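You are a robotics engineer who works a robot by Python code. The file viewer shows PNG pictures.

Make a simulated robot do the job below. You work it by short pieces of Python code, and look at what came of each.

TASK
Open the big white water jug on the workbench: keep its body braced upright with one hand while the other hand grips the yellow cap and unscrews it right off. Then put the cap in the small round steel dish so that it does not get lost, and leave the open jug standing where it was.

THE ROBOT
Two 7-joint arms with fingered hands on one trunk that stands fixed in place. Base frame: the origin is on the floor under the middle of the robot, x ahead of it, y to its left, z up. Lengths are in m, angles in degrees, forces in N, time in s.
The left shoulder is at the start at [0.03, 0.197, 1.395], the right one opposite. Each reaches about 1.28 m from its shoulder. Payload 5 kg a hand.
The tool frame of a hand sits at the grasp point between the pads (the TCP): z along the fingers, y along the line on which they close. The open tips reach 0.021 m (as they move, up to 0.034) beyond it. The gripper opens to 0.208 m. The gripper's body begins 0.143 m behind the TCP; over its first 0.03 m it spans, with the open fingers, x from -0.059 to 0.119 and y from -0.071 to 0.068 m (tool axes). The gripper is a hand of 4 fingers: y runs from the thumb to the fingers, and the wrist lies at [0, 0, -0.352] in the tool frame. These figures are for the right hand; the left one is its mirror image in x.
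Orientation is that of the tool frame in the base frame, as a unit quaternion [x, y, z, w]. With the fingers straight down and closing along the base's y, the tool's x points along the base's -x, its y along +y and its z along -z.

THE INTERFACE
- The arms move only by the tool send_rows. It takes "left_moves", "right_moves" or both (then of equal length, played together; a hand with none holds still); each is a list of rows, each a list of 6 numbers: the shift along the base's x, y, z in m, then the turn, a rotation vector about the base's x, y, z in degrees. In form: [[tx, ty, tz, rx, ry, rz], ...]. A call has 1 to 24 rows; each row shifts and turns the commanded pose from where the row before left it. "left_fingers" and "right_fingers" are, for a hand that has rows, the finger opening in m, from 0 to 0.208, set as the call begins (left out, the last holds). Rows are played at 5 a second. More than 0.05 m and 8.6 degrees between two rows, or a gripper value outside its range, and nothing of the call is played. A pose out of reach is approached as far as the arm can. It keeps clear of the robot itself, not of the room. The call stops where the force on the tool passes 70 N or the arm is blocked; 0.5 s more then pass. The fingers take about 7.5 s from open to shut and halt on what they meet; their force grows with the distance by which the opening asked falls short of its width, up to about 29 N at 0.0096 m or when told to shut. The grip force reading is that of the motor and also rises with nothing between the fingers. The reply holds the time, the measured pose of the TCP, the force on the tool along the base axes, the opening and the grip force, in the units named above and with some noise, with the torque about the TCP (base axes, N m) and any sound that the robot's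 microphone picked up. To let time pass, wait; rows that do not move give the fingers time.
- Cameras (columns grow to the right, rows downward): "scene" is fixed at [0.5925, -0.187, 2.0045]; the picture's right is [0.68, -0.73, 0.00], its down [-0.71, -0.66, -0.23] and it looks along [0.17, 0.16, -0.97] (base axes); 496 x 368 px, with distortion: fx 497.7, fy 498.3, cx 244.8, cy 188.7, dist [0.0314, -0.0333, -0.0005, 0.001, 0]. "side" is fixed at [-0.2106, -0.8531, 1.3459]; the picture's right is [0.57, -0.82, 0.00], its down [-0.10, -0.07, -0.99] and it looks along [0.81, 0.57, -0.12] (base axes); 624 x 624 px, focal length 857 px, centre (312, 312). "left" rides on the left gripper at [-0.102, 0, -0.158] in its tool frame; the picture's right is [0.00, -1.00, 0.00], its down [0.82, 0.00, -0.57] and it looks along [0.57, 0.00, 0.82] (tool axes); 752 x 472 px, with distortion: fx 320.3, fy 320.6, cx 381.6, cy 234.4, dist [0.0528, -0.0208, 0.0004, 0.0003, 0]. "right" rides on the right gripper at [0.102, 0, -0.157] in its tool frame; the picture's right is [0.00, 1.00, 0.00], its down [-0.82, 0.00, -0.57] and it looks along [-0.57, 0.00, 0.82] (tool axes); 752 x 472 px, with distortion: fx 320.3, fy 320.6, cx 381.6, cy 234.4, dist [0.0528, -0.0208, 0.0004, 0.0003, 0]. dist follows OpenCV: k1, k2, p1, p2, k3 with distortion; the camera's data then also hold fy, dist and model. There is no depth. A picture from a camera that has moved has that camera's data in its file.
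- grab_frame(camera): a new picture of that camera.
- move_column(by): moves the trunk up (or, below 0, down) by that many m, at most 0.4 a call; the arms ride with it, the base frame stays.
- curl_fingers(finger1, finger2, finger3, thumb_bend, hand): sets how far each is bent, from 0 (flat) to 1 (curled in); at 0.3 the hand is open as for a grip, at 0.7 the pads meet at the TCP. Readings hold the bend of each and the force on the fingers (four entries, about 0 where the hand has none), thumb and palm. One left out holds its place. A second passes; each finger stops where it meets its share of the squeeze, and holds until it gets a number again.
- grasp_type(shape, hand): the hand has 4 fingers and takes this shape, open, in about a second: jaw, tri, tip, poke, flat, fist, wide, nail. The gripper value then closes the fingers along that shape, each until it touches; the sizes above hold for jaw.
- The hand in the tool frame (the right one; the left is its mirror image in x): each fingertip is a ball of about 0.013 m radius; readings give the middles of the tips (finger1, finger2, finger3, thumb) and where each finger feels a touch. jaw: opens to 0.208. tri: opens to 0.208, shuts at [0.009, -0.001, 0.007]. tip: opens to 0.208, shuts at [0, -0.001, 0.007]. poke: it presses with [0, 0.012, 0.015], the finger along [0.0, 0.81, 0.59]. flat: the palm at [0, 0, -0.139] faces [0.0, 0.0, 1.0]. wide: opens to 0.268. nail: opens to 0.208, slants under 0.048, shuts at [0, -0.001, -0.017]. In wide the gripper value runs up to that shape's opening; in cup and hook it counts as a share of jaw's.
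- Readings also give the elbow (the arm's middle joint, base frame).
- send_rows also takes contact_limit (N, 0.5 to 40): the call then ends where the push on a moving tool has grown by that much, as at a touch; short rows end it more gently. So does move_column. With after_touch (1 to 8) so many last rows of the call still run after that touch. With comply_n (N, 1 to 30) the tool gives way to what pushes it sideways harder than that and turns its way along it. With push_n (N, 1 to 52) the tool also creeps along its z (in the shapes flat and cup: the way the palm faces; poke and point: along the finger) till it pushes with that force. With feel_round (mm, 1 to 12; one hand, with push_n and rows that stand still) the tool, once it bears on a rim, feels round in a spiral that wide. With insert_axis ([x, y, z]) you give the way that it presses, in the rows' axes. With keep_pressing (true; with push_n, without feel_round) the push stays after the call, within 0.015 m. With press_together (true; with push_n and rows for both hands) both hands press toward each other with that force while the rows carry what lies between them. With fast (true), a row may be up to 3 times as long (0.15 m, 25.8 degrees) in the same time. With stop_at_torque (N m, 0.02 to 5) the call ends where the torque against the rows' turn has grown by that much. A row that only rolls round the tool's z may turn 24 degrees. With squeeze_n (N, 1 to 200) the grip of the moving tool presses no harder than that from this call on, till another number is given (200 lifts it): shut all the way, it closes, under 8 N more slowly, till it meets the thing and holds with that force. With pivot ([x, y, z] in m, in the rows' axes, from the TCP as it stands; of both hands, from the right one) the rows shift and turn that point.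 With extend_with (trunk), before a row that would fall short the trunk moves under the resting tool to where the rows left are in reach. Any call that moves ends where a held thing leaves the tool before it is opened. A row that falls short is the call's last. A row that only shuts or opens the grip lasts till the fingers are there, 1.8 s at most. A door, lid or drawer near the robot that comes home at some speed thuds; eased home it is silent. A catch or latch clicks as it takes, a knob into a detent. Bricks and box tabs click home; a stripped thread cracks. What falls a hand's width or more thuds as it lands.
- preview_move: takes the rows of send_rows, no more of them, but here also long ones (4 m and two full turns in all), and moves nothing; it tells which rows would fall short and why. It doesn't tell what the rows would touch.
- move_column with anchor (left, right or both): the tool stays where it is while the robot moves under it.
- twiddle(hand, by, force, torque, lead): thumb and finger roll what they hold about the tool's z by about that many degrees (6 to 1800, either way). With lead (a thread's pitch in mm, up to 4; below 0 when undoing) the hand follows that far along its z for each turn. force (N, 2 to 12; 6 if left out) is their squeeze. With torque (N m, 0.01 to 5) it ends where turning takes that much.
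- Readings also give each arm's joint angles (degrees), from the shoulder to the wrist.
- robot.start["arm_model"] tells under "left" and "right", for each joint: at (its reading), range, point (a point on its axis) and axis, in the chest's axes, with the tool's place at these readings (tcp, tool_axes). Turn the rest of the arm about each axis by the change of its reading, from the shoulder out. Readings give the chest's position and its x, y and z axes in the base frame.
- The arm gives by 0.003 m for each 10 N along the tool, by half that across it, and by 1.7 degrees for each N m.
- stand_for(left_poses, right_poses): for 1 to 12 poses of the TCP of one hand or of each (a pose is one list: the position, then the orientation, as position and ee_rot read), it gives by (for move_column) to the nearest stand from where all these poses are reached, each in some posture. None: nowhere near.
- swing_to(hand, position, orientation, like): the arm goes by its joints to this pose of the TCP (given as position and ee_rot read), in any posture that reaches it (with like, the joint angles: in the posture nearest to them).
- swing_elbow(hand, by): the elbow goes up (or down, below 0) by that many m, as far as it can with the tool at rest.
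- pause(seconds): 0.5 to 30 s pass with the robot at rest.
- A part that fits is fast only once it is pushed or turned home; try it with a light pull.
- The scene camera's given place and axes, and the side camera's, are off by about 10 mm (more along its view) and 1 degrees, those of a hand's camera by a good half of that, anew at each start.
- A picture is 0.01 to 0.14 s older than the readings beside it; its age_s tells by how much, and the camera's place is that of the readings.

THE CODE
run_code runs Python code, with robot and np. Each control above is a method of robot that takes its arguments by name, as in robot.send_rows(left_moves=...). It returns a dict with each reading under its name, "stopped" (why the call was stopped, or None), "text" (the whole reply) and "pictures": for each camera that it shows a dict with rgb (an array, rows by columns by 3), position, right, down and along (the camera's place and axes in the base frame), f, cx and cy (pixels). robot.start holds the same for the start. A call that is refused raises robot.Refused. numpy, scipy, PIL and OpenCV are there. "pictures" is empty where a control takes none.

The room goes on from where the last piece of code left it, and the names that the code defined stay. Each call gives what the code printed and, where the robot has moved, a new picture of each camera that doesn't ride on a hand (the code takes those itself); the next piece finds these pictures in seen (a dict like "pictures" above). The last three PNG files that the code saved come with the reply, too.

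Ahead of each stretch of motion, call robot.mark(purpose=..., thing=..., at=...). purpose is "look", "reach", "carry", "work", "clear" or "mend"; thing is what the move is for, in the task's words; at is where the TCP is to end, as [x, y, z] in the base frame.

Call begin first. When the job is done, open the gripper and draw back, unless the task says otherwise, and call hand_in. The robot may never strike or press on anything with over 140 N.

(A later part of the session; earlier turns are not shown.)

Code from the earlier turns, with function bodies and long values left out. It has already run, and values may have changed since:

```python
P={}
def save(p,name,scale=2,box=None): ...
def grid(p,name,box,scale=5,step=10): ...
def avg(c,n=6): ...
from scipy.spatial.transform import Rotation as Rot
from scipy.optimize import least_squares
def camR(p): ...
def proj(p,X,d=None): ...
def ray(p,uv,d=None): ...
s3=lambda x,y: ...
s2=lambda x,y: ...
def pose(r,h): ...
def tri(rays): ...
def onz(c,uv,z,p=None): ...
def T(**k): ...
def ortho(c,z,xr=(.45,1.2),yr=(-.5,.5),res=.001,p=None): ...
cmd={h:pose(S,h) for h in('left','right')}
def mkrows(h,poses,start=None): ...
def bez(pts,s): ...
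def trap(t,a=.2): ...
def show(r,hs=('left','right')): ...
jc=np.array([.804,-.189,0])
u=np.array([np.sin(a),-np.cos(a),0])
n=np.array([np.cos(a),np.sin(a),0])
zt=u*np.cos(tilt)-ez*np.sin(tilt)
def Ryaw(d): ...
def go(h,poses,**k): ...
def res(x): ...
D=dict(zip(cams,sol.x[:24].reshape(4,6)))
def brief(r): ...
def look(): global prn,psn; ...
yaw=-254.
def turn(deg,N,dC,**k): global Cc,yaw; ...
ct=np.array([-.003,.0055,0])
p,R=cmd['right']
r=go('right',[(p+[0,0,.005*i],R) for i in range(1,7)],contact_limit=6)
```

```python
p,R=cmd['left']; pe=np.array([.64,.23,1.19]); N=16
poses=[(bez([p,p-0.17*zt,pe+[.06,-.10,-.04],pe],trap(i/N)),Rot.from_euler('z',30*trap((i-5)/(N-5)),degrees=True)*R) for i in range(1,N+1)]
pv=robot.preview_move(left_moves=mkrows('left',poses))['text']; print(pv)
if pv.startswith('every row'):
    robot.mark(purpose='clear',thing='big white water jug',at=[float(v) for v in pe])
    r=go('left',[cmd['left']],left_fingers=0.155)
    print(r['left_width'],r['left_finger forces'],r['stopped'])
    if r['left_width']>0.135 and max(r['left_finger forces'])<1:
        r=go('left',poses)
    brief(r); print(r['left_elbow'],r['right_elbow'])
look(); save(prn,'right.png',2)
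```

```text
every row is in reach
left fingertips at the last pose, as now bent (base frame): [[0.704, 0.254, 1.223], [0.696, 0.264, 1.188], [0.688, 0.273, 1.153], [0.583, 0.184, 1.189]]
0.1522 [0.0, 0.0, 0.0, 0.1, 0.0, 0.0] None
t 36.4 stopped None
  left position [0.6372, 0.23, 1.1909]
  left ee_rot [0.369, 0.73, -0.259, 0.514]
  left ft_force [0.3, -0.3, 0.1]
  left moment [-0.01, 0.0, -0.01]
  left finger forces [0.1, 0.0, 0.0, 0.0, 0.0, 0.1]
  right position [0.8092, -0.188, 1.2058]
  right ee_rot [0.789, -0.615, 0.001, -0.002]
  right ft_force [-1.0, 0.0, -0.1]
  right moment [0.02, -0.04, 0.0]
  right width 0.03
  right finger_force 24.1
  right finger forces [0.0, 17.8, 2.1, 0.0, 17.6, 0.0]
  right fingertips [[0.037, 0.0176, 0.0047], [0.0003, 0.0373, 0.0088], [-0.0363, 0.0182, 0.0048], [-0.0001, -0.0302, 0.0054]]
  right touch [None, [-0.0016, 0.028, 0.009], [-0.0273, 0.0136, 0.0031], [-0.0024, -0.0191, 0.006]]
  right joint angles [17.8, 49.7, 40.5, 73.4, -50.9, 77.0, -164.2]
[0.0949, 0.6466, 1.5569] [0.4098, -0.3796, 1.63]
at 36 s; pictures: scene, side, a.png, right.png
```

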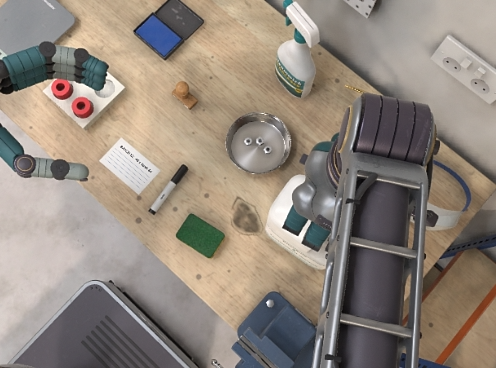

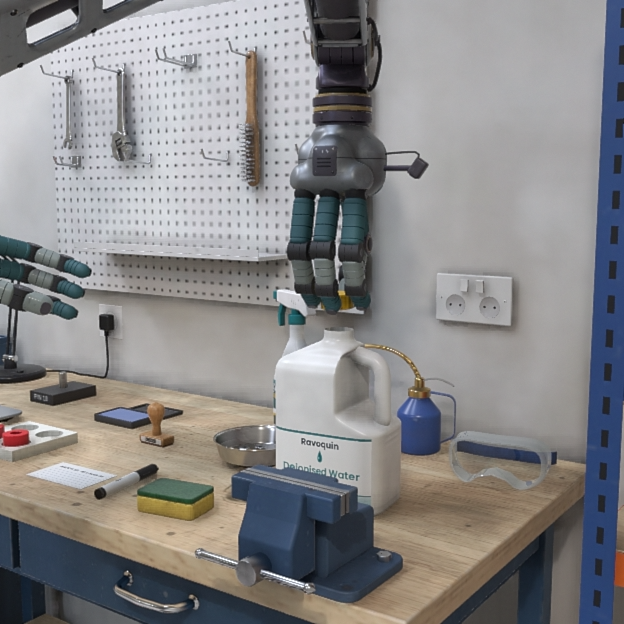

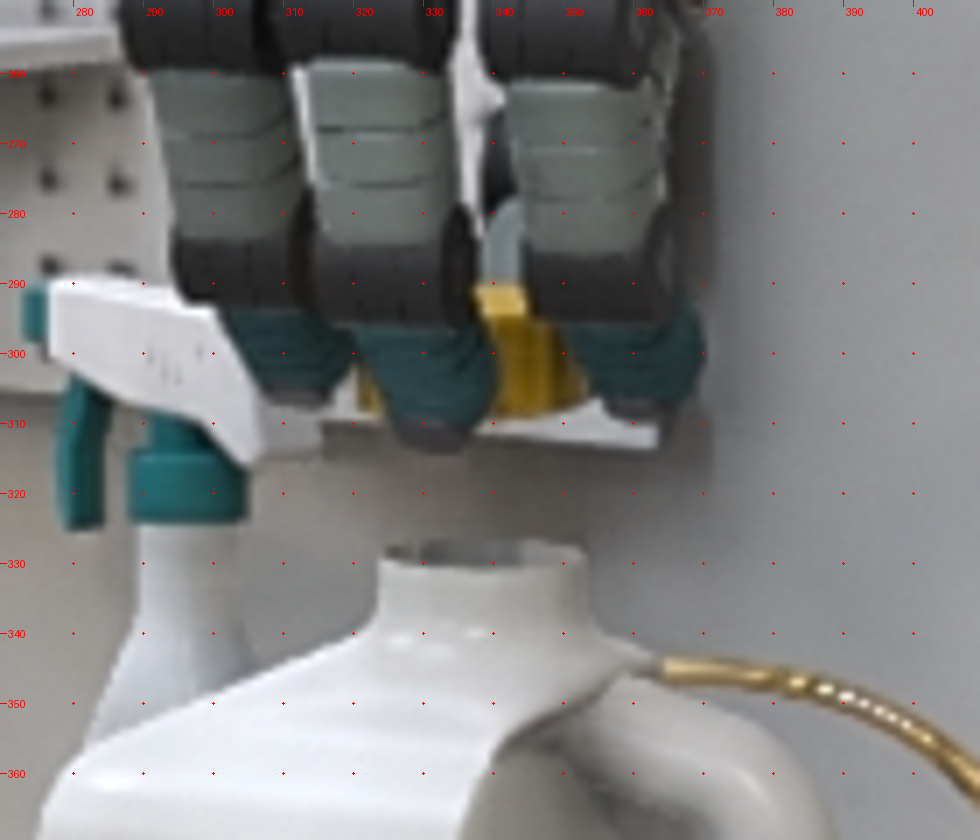

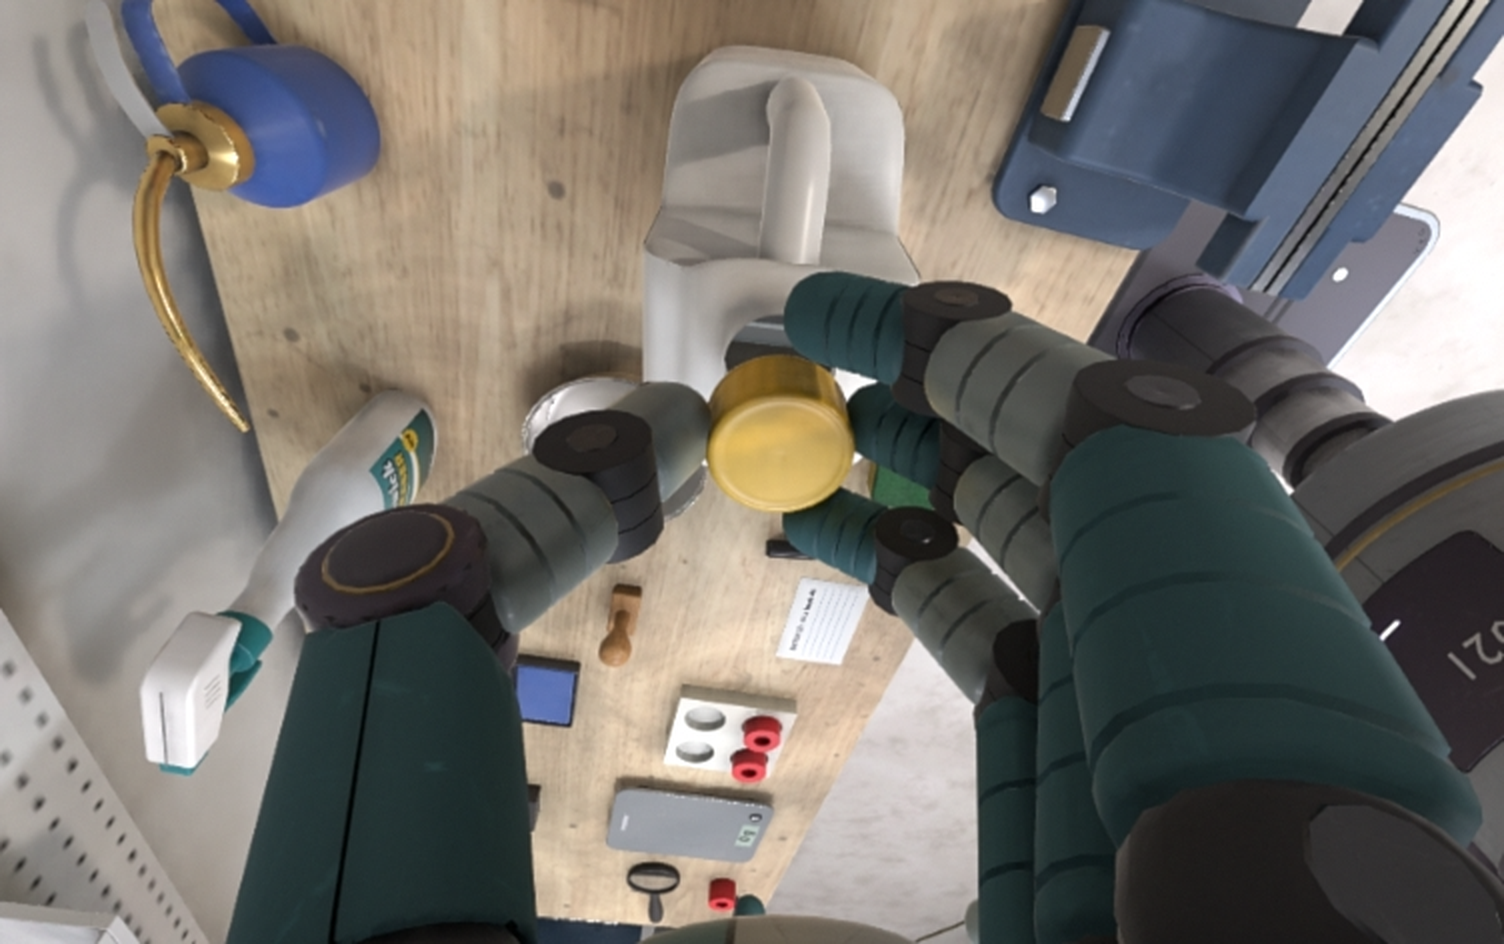

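```python
rim=[('scene',P['scene'],uv) for uv in [(224.7,143),(290.5,142),(258,111.5),(257,173.5),(234,122),(281,120),(280,165),(233,163)]]
rim+=[('side',P['side'],uv) for uv in [(213,438.5),(262,424.5),(245,449.5),(262,450),(230,428)]]
rim+=[('left',P['left'],uv) for uv in [(455,37.5),(415,0),(509,2),(490,25)]]
def f(x): return [np.linalg.norm(onz(c,uv,x[2],p)[:2]-x[:2])-x[3] for c,p,uv in rim]
s=least_squares(f,[.876,.024,.94,.075],loss='soft_l1',f_scale=.001); print('rim',s.x,np.round(s.fun*1000,1)); dc=s.x[:2]; zr=s.x[2]; rr=s.x[3]
bot=[('scene',P['scene'],uv) for uv in [(230.5,146),(284,145),(257,120.5),(238,128),(276,128)]]+[('left',P['left'],uv) for uv in [(458,28),(423,0),(498,0)]]
def f(x): return [np.linalg.norm(onz(c,uv,x[0],p)[:2]-dc)-x[1] for c,p,uv in bot]
s=least_squares(f,[.91,.06]); print('bottom',s.x,np.round(s.fun*1000,1)); zf,rb=s.x
nuts=np.array([onz('scene',uv,zf+.008)[:2] for uv in [(247.5,140.6),(259.5,140.2),(267,149)]]); print(nuts)
pp,RR=pose(r,'right')
def intool(uv,x):
    t,v=ray(prn,s2(*uv)); t=RR.inv().apply(t-pp); v=RR.inv().apply(v); return t+v*(x-t[0])/v[0]
print('f1 dip',intool((957,297),.051),'f1 pip',intool((1163,392),.052),'f3 dip',intool((920,533),-.023),'th ip',intool((592,436),.016),'th mp',intool((387,556),.02))
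```

```text
rim [0.878  0.0242 0.9418 0.0746] [ 1.8 -1.   0.1 -1.3 -0.6  0.8 -2.2  0.6 -0.4  1.3 -0.4  1.5 -1.  -0.2
 -0.3  0.9  0.5]
bottom [0.9186 0.0624] [ 1.4 -1.8 -1.   0.8 -2.   0.8 -1.2  3. ]
[[0.8685 0.0484]
 [0.8879 0.0285]
 [0.8838 0.0015]]
f1 dip [ 0.051   0.0434 -0.0189] f1 pip [ 0.052   0.0642 -0.0653] f3 dip [-0.023   0.0467 -0.0117] th ip [ 0.016  -0.0424 -0.0195] th mp [ 0.02   -0.0686 -0.0676]
at 36 s; pictures: none, as the robot has not moved
```

```python
def spheres(op=0.003):
    L=[]
    for a_,b_,ra,rb_ in [((.037,.018,.005),(.037,.044,-.015),.013,.015),((-.037,.018+op,.005),(-.037,.044+op,-.015),.013,.015),((0,.0375+op,.009),(0,.061+op,-.015),.0135,.015),((0,-.030-op-.002,.0055),(0,-.044-op,-.020),.015,.017)]:
        for t in(0,.33,.66,1): L.append(np.r_[np.array(a_)*(1-t)+np.array(b_)*t,ra*(1-t)+rb_*t])
    return np.array(L)
SP=spheres(); ct=np.array([-.003,.0045,0]); zf=.915
def clear(c,yw,h,full=False):
    Q=Ryaw(yw); tcp=np.r_[c,zf+h+.0214]-Q.apply(ct); W=tcp+Q.apply(SP[:,:3])
    q=np.c_[np.linalg.norm(W[:,:2]-dc,axis=1),W[:,2]]; a_=np.array([rb,zf]); b_=np.array([rr-.003,zr])
    t=np.clip((q-a_)@(b_-a_)/((b_-a_)@(b_-a_)),0,1); dv=q-(a_+t[:,None]*(b_-a_)); dw=np.linalg.norm(dv,axis=1)*np.where((dv[:,0]>0)&(t<1),-1,1)-SP[:,3]
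    dn=min((np.hypot(np.maximum(np.linalg.norm(W[:,:2]-k,axis=1)-.009,0),np.maximum(W[:,2]-zf-.008,0))-SP[:,3]).min() for k in nuts)
    dcn=np.linalg.norm(nuts-c,axis=1).min()-.0235-.0092
    return (dw.min(),dn,dcn,tcp) if full else min(dw.min(),dn,dcn)
from scipy.optimize import minimize
for yw in range(-180,105,15):
    best=max([minimize(lambda c:-clear(c,yw,.003),c0,method='Nelder-Mead',options=dict(xatol=1e-4,fatol=1e-5,initial_simplex=np.array(c0)+np.array([[0,0],[.004,0],[0,.004]]))) for c0 in([.85,.015],[.85,0.0])],key=lambda s:-s.fun)
    print(yw,best.x,np.round(np.array(clear(best.x,yw,.003,True)[:3])*1000,1))
```

```text
-180 [0.8604 0.021 ] [-4.2 -3.3 -4.2]
-165 [0.8596 0.0202] [-3.2 -0.7 -3.2]
-150 [0.8588 0.0164] [-3.7 -3.6 -3.6]
-135 [0.8577 0.0113] [-4.8 -4.8 -4.8]
-120 [0.8569 0.0062] [-5.4 -5.4 -5.4]
-105 [0.8608 0.0189] [-3.9 -2.9 -3.9]
-90 [0.8609 0.0166] [-5.3 -5.3 -5.3]
-75 [0.8619 0.0224] [-4.3 -6.  -6. ]
-60 [0.861  0.0214] [-4.8 -4.7 -4.8]
-45 [0.8605 0.021 ] [-4.2 -3.8 -4.2]
-30 [0.856 0.021] [-5.2 -6.1 -2.6]
-15 [0.8571 0.0237] [-5.5 -5.5 -5.5]
0 [0.858  0.0153] [-4.7 -4.7 -3.4]
15 [0.8619 0.0186] [-4.9 -0.8 -4.9]
30 [0.8628 0.0185] [-5.7 -0.1 -5.7]
45 [0.8633 0.0185] [-6.1 -3.  -6.1]
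60 [0.8626 0.0208] [-6.2 -3.7 -6.2]
75 [0.8638 0.0184] [-6.5 -1.1 -6.5]
90 [0.8644 0.0183] [-7.1  1.  -7.1]
at 36 s; pictures: none, as the robot has not moved
```

```python
for h in(.007,.010,.013):
  for yw in (-165,-105,-60,-45,-30,-15,0,15,30,60,90):
    best=max([minimize(lambda c:-clear(c,yw,h),c0,method='Nelder-Mead',options=dict(xatol=1e-4,fatol=1e-5,initial_simplex=np.array(c0)+np.array([[0,0],[.004,0],[0,.004]]))) for c0 in([.85,.015],[.85,0.0])],key=lambda s:-s.fun)
    print(h,yw,best.x,np.round(np.array(clear(best.x,yw,h,True)[:3])*1000,1))
```

```text
0.007 -165 [0.8584 0.0191] [-1.8  3.1 -1.8]
0.007 -105 [0.86  0.019] [-3.1 -0.1 -3.2]
0.007 -60 [0.8604 0.0209] [-4.1 -1.4 -4.1]
0.007 -45 [0.8599 0.0205] [-3.5 -0.7 -3.5]
0.007 -30 [0.8591 0.0197] [-2.6 -2.1 -2.6]
0.007 -15 [0.8575 0.018 ] [-2.  -2.1 -1.6]
0.007 0 [0.8594 0.019 ] [-2.6 -1.1 -2.6]
0.007 15 [0.8605 0.0189] [-3.6  2.8 -3.6]
0.007 30 [0.8612 0.0188] [-4.3  3.1 -4.3]
0.007 60 [0.8609 0.0197] [-4.3 -0.  -4.3]
0.007 90 [0.8623 0.0187] [-5.2  2.9 -5.2]
0.01 -165 [0.8573 0.0188] [-1.1  5.9 -1.1]
0.01 -105 [0.8592 0.0191] [-2.4  2.3 -2.4]
0.01 -60 [ 0.8352 -0.0058] [ 5.   6.7 16.5]
0.01 -45 [ 0.8439 -0.0148] [ 4.6  4.6 10.4]
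0.01 -30 [ 0.8536 -0.0203] [3.7 3.7 4.6]
0.01 -15 [0.8572 0.0187] [-1.   0.9 -1. ]
0.01 0 [0.8587 0.0192] [-2.   1.9 -2. ]
0.01 15 [0.8598 0.019 ] [-3.   5.5 -3. ]
0.01 30 [0.8432 0.0038] [-3.2  6.   8. ]
0.01 60 [0.8598 0.0204] [-3.5  2.9 -3.4]
0.01 90 [0.8605 0.0189] [-3.6  4.8 -3.6]
0.013 -165 [0.8561 0.0184] [-0.3  8.9 -0.3]
0.013 -105 [0.8579 0.019 ] [-1.5  4.8 -1.5]
0.013 -60 [ 0.8347 -0.0061] [ 5.6  9.1 17. ]
0.013 -45 [ 0.844  -0.0162] [ 5.6  6.7 10.9]
0.013 -30 [ 0.8549 -0.0229] [5.2 5.2 5.2]
0.013 -15 [ 0.8681 -0.031 ] [3.4 3.9 3.4]
0.013 0 [0.8581 0.0191] [-1.6  4.9 -1.6]
0.013 15 [0.859  0.0191] [-2.3  8.3 -2.3]
0.013 30 [0.8427 0.0039] [-2.3  9.   8.5]
0.013 60 [0.8589 0.0194] [-2.2  5.9 -2.2]
0.013 90 [0.8597 0.0191] [-2.9  7.3 -2.9]
at 36 s; pictures: none, as the robot has not moved
```

```python
p,R=cmd['right']; pm,Rm=pose(r,'right'); off=p-pm; print('cmd-meas',off,yaw)
yw=-10; tcp=clear(np.array([.858,.0187]),yw,.007,True)[3]; print(tcp)
pe=np.r_[tcp[:2],.985]+off; N=20
poses=[(bez([p,p+[.02,.14,.03],pe+[0,.02,.22],pe],trap(i/N)),Ryaw(yaw+(yw-yaw)*trap(i/16,.15))) for i in range(1,N+1)]
HS=np.vstack([SP,[0,-.069,-.068,.025],[0,.075,-.065,.02],[.037,.064,-.065,.02],[-.037,.064,-.065,.02],[.102,0,-.157,.03],[0,0,-.18,.085]])
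def jugd(W):
    s_=np.abs((W-jc)@u); t_=np.abs((W-jc)@n)
    return np.minimum(np.linalg.norm(np.maximum(np.c_[s_-.085,t_-.06,W[:,2]-1.125],0),axis=1),np.linalg.norm(np.maximum(np.c_[np.hypot(s_,t_)-.035,W[:,2]-1.157],0),axis=1))
cl=[(jugd(q-off+Q.apply(HS[:,:3]))-HS[:,3]).min() for q,Q in poses]; print(np.round(cl,3))
pv=robot.preview_move(right_moves=mkrows('right',poses+[(tcp+off-[0,0,.01],Ryaw(yw))]))['text']; print(pv)
if pv.startswith('every row') and min(cl)>.015:
    robot.mark(purpose='carry',thing='yellow cap',at=[float(v) for v in tcp])
    r=go('right',poses); yaw=yw
    brief(r)
    prn=robot.grab_frame(camera='right')['pictures']['right']; grid(prn,'right.png',(250,50,530,320),4)
    grid(robot.grab_frame(camera='side')['pictures']['side'],'a.png',(180,360,320,480),7)
```

```text
cmd-meas [ 0.001  -0.0014 -0.0036] 104.0
[0.8543 0.0148 0.9434]
[0.027 0.029 0.032 0.039 0.041 0.051 0.065 0.064 0.06  0.057 0.053 0.052
 0.049 0.046 0.031 0.024 0.023 0.022 0.021 0.021]
every row is in reach
right fingertips at the last pose, as now bent (base frame): [[0.82, 0.038, 0.928], [0.86, 0.05, 0.924], [0.893, 0.025, 0.928], [0.848, -0.017, 0.927]]
t 40.8 stopped None
  left position [0.6371, 0.2302, 1.191]
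  left ee_rot [0.369, 0.73, -0.259, 0.514]
  left ft_force [-0.4, 0.3, 0.0]
  left moment [-0.02, -0.02, 0.06]
  left finger forces [0.0, 0.0, 0.0, 0.0, 0.0, 0.1]
  right position [0.8536, 0.0147, 0.983]
  right ee_rot [0.082, 0.997, -0.002, 0.004]
  right ft_force [-0.4, 0.5, -0.1]
  right moment [-0.01, 0.01, 0.01]
  right width 0.03
  right finger_force 24.5
  right finger forces [0.1, 17.8, 2.0, 0.0, 17.8, 0.0]
  right fingertips [[0.037, 0.0176, 0.0047], [0.0003, 0.0373, 0.0088], [-0.0363, 0.0182, 0.0048], [-0.0001, -0.0302, 0.0054]]
  right touch [None, [-0.0024, 0.0276, 0.0089], [-0.027, 0.0138, 0.0026], [-0.0028, -0.0191, 0.005]]
  right joint angles [-4.4, 71.4, 17.0, 58.8, -42.0, 61.7, -46.1]
  right joints allow a turn about the tool's z of [250.0, -130.0]
at 41 s; pictures: scene, side, right.png, a.png
```

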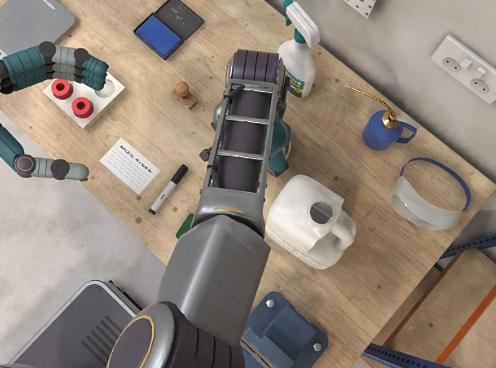

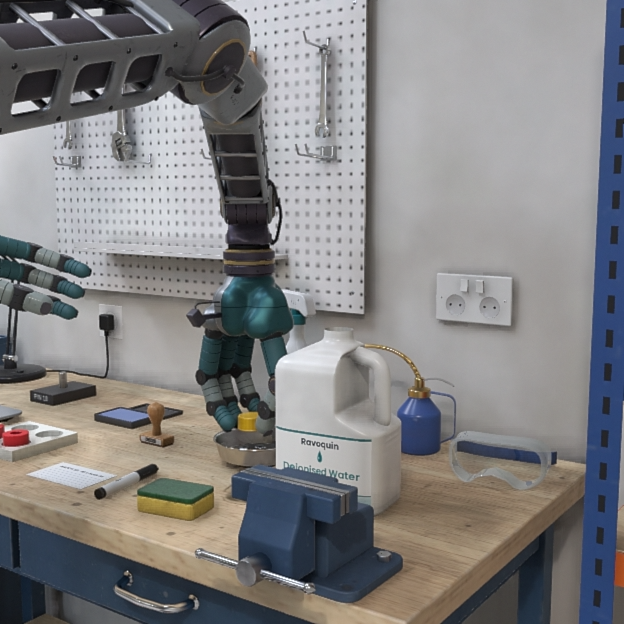

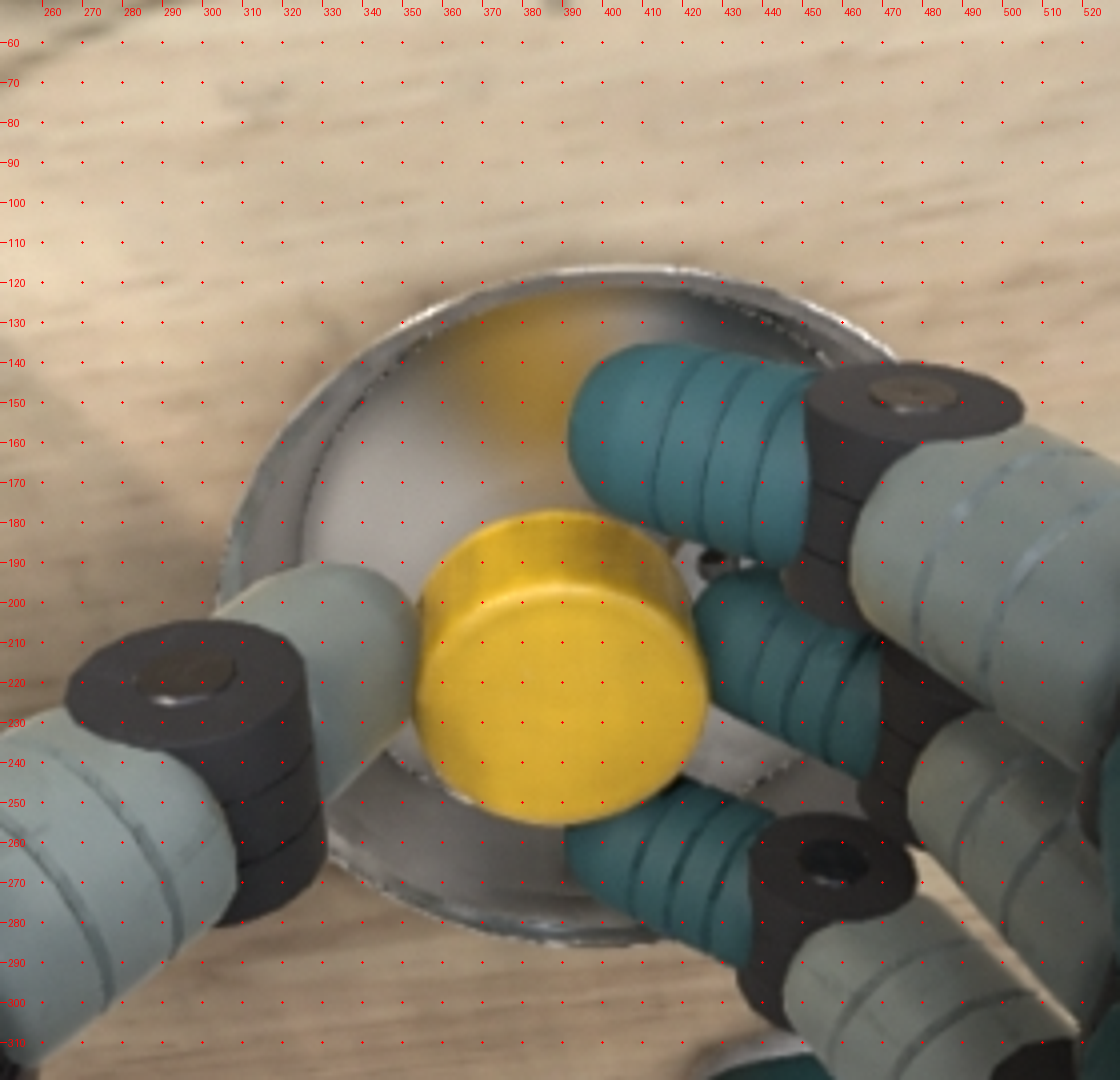

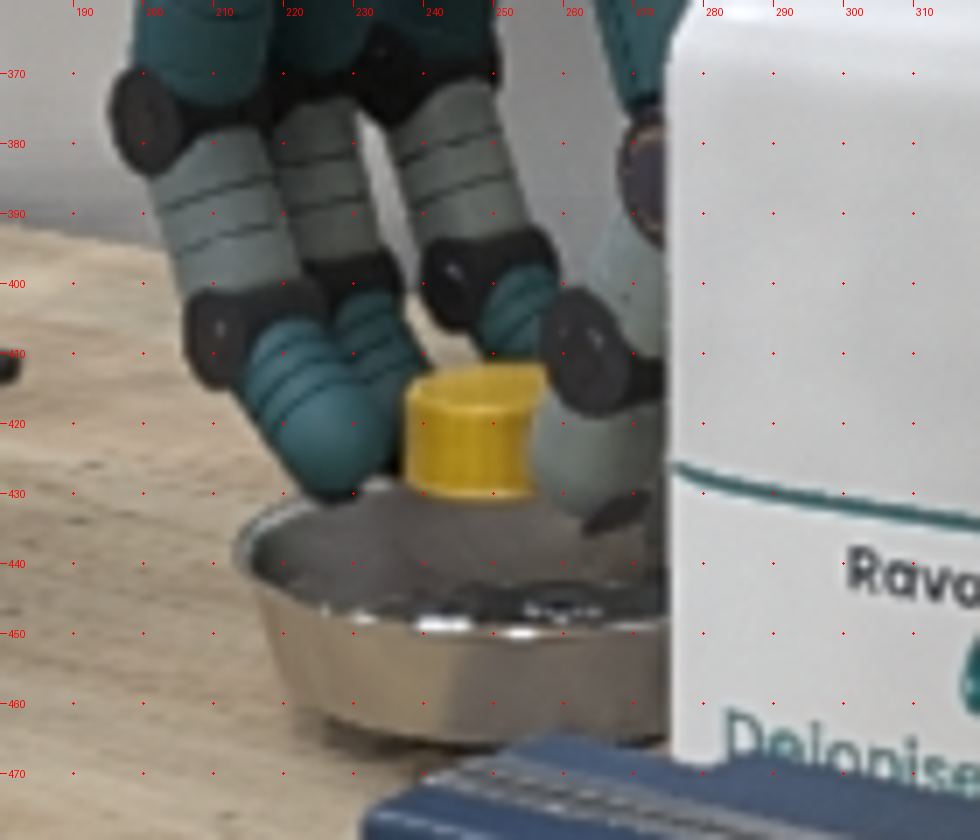

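```python
rimuv=[(405,115.5),(353,129),(320,157),(304,196),(331,264),(362,280),(400,286),(465,131),(480,263)]
botuv=[(400,120.5),(354,137),(330,166),(325,186),(356,243),(446,241),(430,125)]
for nm,d in(('D',D['right']),('0',np.zeros(6))):
    def oz(uv,z):
        t,v=ray(prn,uv,d); return (t+v*(z-t[2])/v[2])[:2]
    def f(x): return [np.linalg.norm(oz(uv,zr)-x[:2])-x[2] for uv in rimuv]+[np.linalg.norm(oz(uv,x[3])-x[:2])-x[4] for uv in botuv]
    s=least_squares(f,[.878,.024,.075,.915,.062]); print(nm,s.x,np.round(s.fun*1000,1),'nut',oz((427.5,190),s.x[3]+.007),'cap',oz((389.8,226.5),.983+.0026))
pm,Rm=pose(r,'right'); print(pm+Rm.apply(ct))
```

```text
D [0.8816 0.0293 0.0756 0.9104 0.0634] [-0.3  0.   0.2  0.2  0.7 -1.5 -2.7 -0.8  4.2 -0.4  0.   0.9  1.2  0.2
 -0.9 -1. ] nut [0.8746 0.0505] cap [0.8581 0.0213]
0 [0.8752 0.027  0.0721 0.9114 0.0606] [-0.5 -0.1  0.2  0.3  0.7 -1.5 -2.7 -0.7  4.2 -0.4 -0.   0.9  1.2  0.2
 -0.8 -1. ] nut [0.8685 0.0475] cap [0.8523 0.0196]
[0.8573 0.0186 0.983 ]
at 41 s; pictures: none, as the robot has not moved
```

```python
p,R=cmd['right']
robot.mark(purpose='carry',thing='yellow cap',at=[.8536,.0152,.936])
dz=np.cumsum([.005]*7+[.004,.003,.003,.002])
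r=go('right',[(p+[0,0.0005,-z],R) for z in dz],contact_limit=2.5)
brief(r)
def look2():
    global prn
    prn=robot.grab_frame(camera='right')['pictures']['right']; grid(prn,'right.png',(250,100,550,380),4,20)
    grid(robot.grab_frame(camera='side')['pictures']['side'],'a.png',(180,360,320,480),7)
look2()
```

```text
t 43.1 stopped stopped in row 9 (right hand): the force on the tool changed by as much as was asked; the commanded pose now lies on the row's line, as far along as the tool got
  left position [0.6373, 0.2302, 1.1908]
  left ee_rot [0.37, 0.73, -0.259, 0.514]
  left ft_force [0.7, 0.6, -0.8]
  left moment [0.0, 0.03, 0.0]
  left finger forces [0.1, 0.0, 0.1, 0.0, 0.0, 0.0]
  right position [0.8544, 0.0146, 0.948]
  right ee_rot [0.088, 0.996, -0.001, 0.003]
  right ft_force [2.0, -1.2, 1.5]
  right moment [0.05, 0.0, -0.05]
  right width 0.0293
  right finger_force 24.2
  right finger forces [3.0, 18.0, 1.5, 0.0, 17.7, 0.1]
  right fingertips [[0.0365, 0.0171, 0.0042], [0.0003, 0.0373, 0.0088], [-0.0373, 0.0192, 0.0058], [-0.0001, -0.0302, 0.0054]]
  right touch [[0.048, 0.0209, 0.0077], [-0.0021, 0.0271, 0.0087], [-0.0275, 0.0148, 0.004], [-0.0034, -0.0195, 0.0071]]
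  right joint angles [-4.0, 74.0, 16.1, 57.7, -42.2, 59.8, -45.8]
  right joints allow a turn about the tool's z of [250.0, -130.0]
  stopped in row 9 (right hand) the force on the tool changed by as much as was asked; the commanded pose now lies on the row's line, as far along as the tool got
at 43 s; pictures: scene, side, right.png, a.png
```

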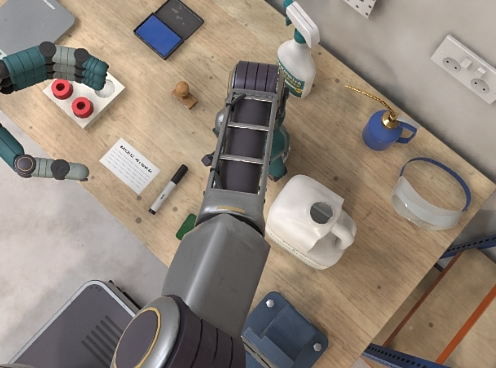

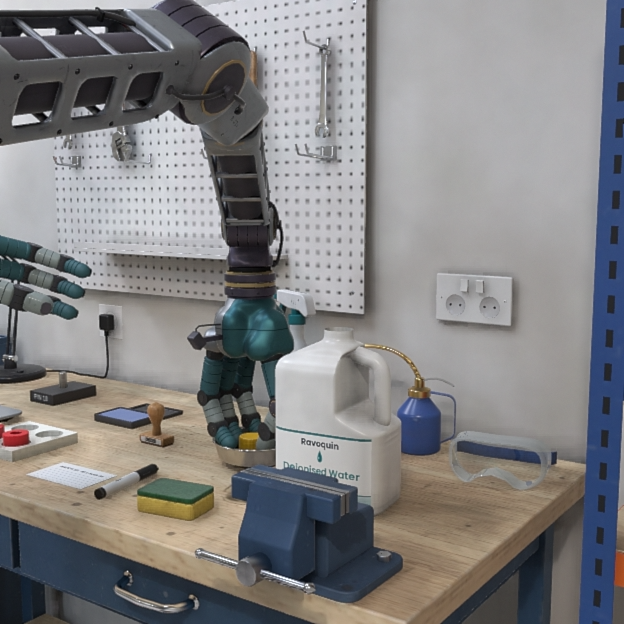

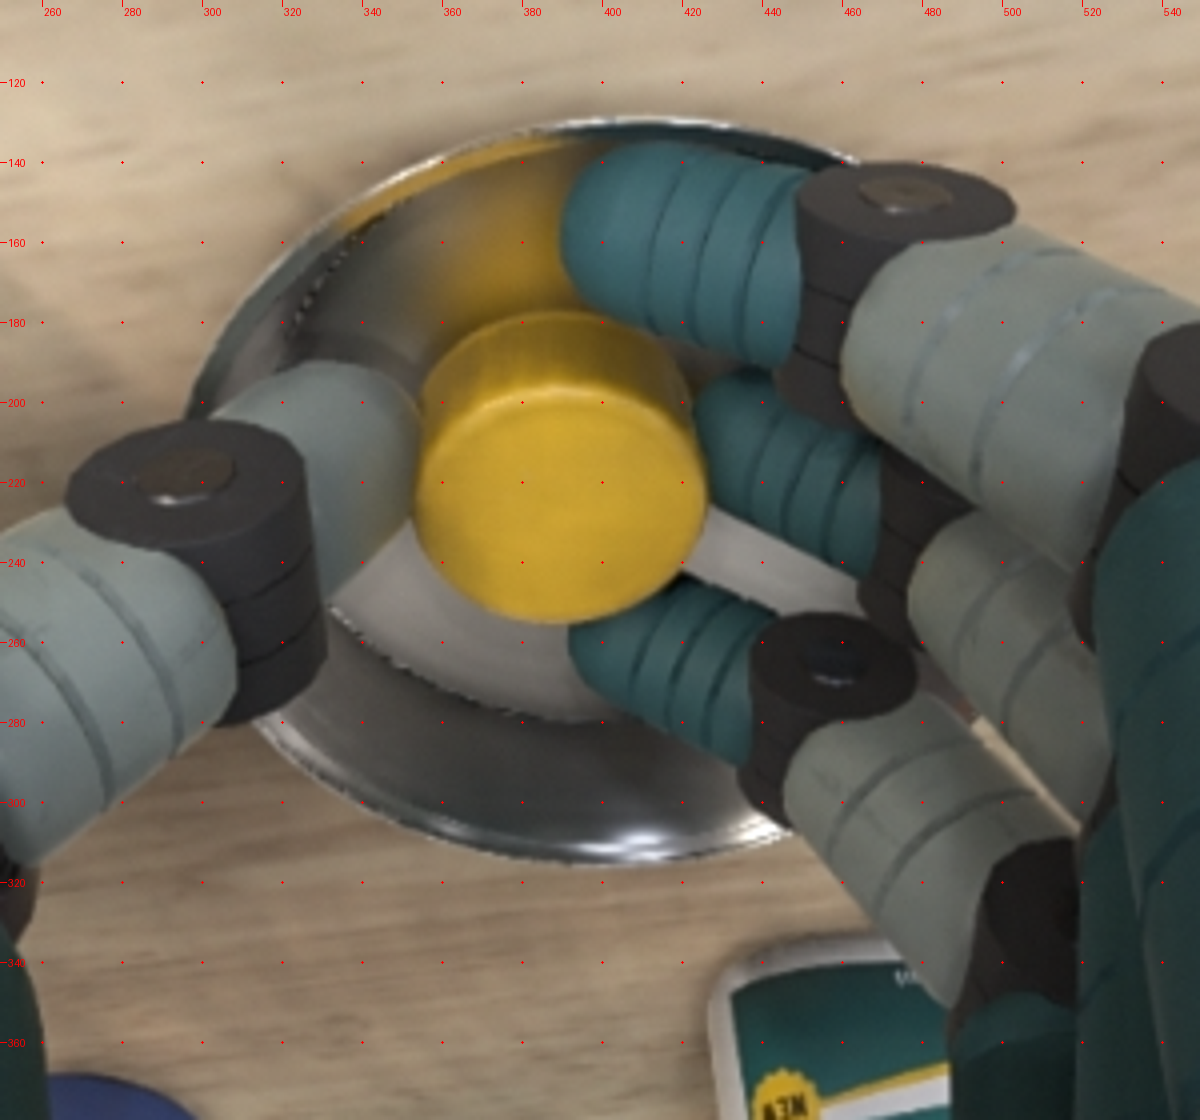

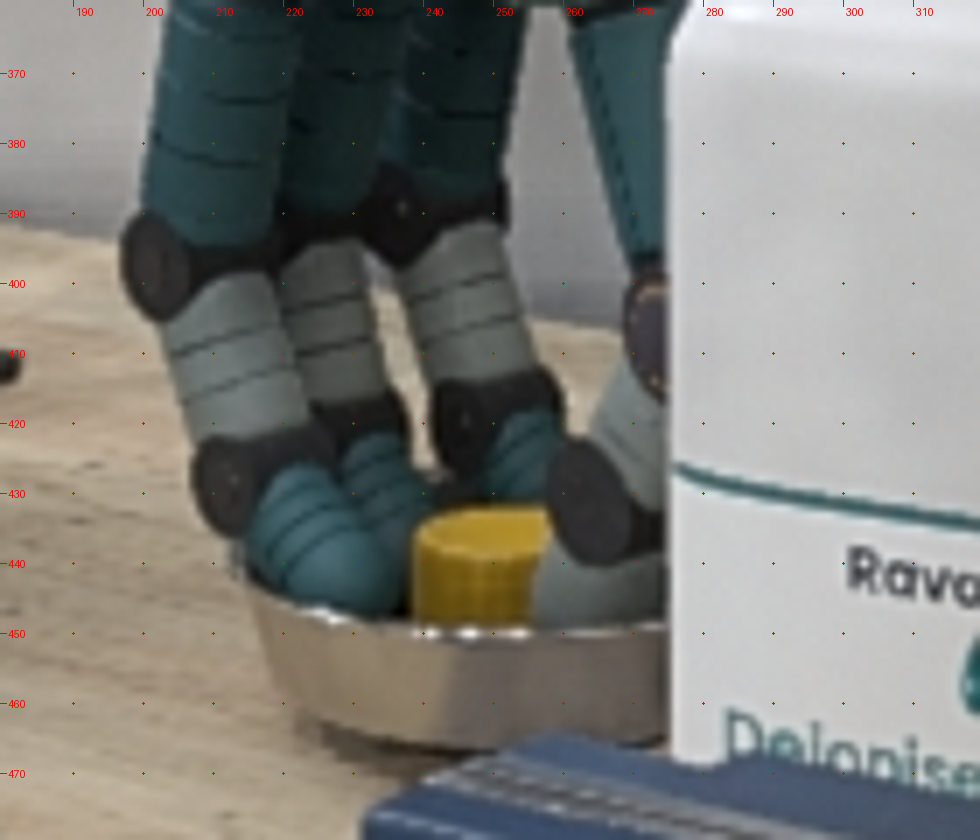

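```python
p,R=cmd['right']; c0=p+R.apply(ct)
poses=[]
for dy,dx,z in [(-5,.001,0),(-10,.0015,.001),(-12,.0015,.003),(-12,.0015,.005),(-12,.0015,.007),(-12,.0015,.009),(-12,.0015,.011)]:
    Q=Rot.from_euler('z',dy,degrees=True)*R; poses.append((c0+[dx,0,-z]-Q.apply(ct),Q))
robot.mark(purpose='carry',thing='yellow cap',at=[float(v) for v in poses[-1][0]])
r=go('right',poses,contact_limit=2.5)
brief(r); look2()
```

```text
t 44.5 stopped stopped in row 4 (right hand): the force on the tool changed by as much as was asked; the commanded pose now lies on the row's line, as far along as the tool got
  left position [0.6373, 0.2302, 1.1908]
  left ee_rot [0.37, 0.73, -0.259, 0.514]
  left ft_force [-0.7, -0.6, 0.2]
  left moment [0.0, 0.0, -0.03]
  left finger forces [0.0, 0.0, 0.1, 0.0, 0.1, 0.0]
  right position [0.8543, 0.0158, 0.9466]
  right ee_rot [0.185, 0.983, -0.001, 0.001]
  right ft_force [0.6, 0.1, 1.1]
  right moment [0.0, 0.0, -0.03]
  right width 0.0294
  right finger_force 22.3
  right finger forces [0.0, 18.9, 1.3, 0.0, 18.0, 0.0]
  right fingertips [[0.0372, 0.0187, 0.0065], [0.0003, 0.0373, 0.0088], [-0.0373, 0.0192, 0.0058], [-0.0001, -0.0302, 0.0054]]
  right touch [None, [-0.0024, 0.0282, 0.0099], [-0.0269, 0.0142, 0.0039], [-0.0029, -0.0197, 0.0074]]
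  right joint angles [-4.9, 74.2, 14.2, 57.1, -39.9, 59.3, -35.5]
  right joints allow a turn about the tool's z of [240.0, -140.0]
  stopped in row 4 (right hand) the force on the tool changed by as much as was asked; the commanded pose now lies on the row's line, as far along as the tool got
at 45 s; pictures: scene, side, right.png, a.png
```

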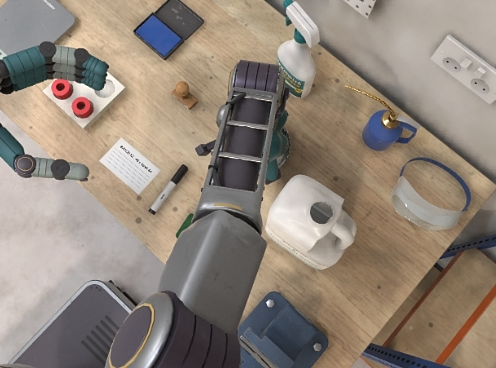

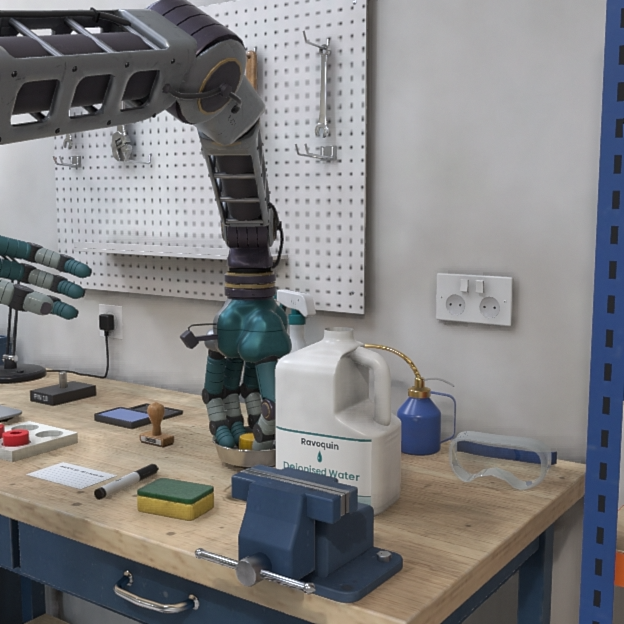

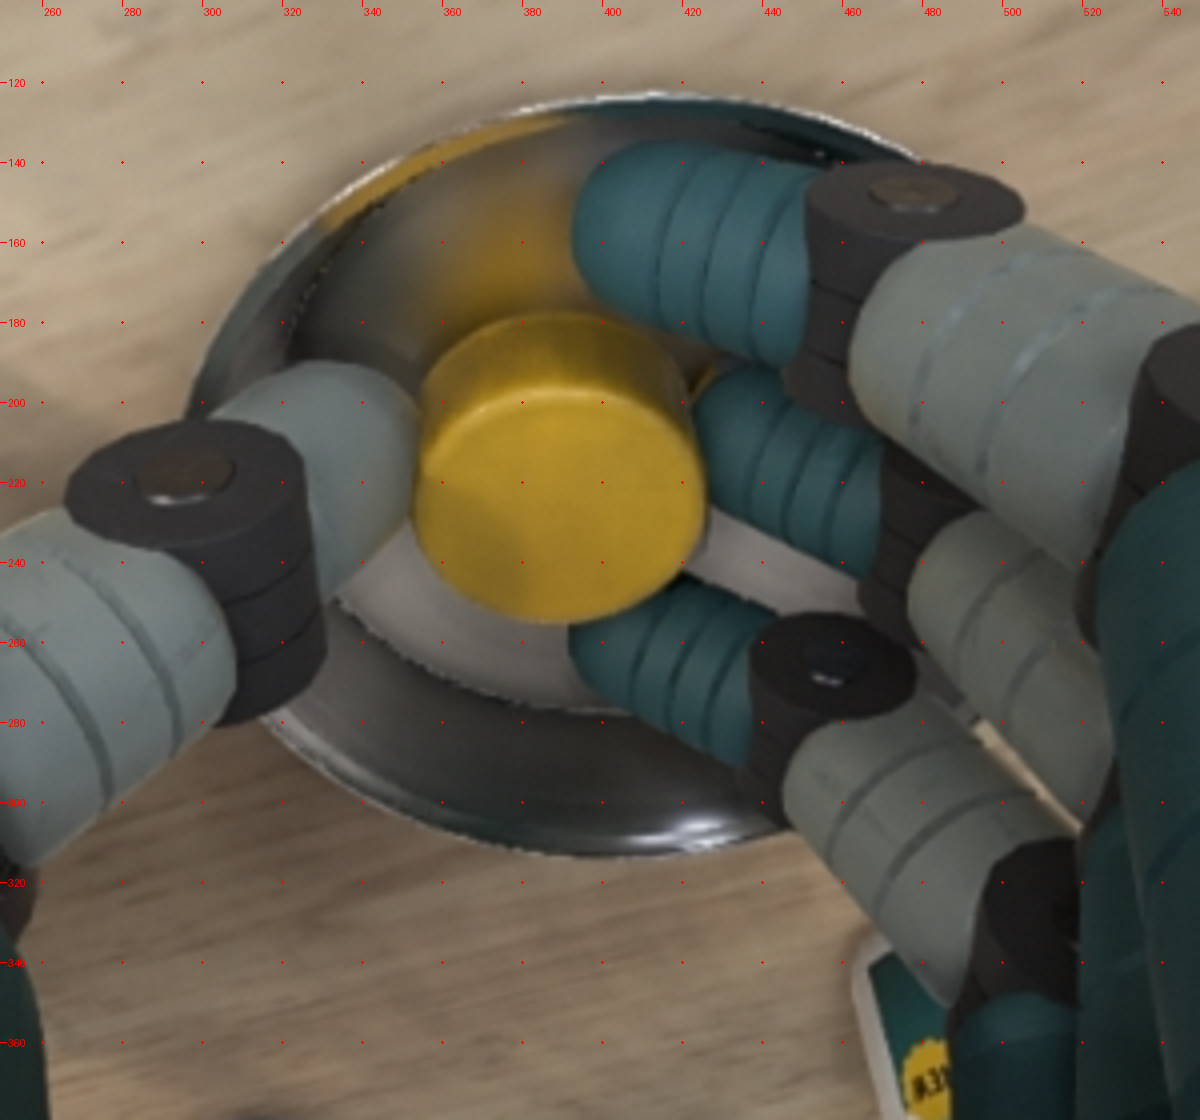

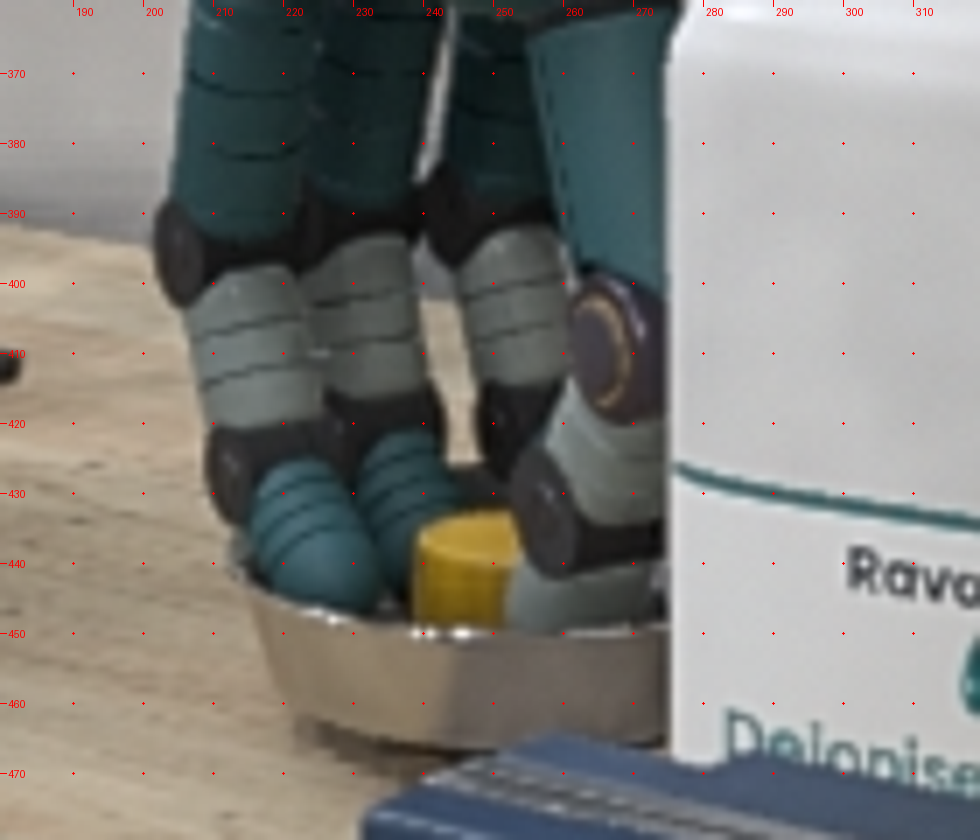

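```python
p,R=cmd['right']
r=go('right',[(p+[0,0,-z],R) for z in(.003,.006,.008,.010,.012)],contact_limit=2.5)
brief(r); print(r['right_bend']); look2()
```

```text
t 45.5 stopped stopped in row 2 (right hand): the force on the tool changed by as much as was asked; the commanded pose now lies on the row's line, as far along as the tool got
  left position [0.6374, 0.2302, 1.1908]
  left ee_rot [0.37, 0.73, -0.259, 0.514]
  left ft_force [0.6, -0.5, 0.5]
  left moment [-0.01, 0.01, -0.04]
  left finger forces [0.0, 0.0, 0.0, 0.1, 0.0, 0.1]
  right position [0.8553, 0.0162, 0.947]
  right ee_rot [0.189, 0.982, 0.0, 0.001]
  right ft_force [0.4, -0.6, 0.7]
  right moment [0.04, -0.04, -0.03]
  right width 0.0292
  right finger_force 23.2
  right finger forces [0.0, 19.2, 1.2, 0.1, 17.6, 0.0]
  right fingertips [[0.0375, 0.0175, 0.0062], [0.0003, 0.0373, 0.0088], [-0.0373, 0.0192, 0.0058], [-0.0001, -0.0302, 0.0054]]
  right touch [None, [-0.0023, 0.0281, 0.0098], [-0.0252, 0.0136, 0.0049], [-0.0023, -0.019, 0.0073]]
  right joint angles [-5.0, 74.3, 14.1, 56.8, -39.7, 59.4, -35.2]
  right joints allow a turn about the tool's z of [240.0, -140.0]
  stopped in row 2 (right hand) the force on the tool changed by as much as was asked; the commanded pose now lies on the row's line, as far along as the tool got
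[0.69, 0.61, 0.68, 0.64]
at 46 s; pictures: scene, side, right.png, a.png
```

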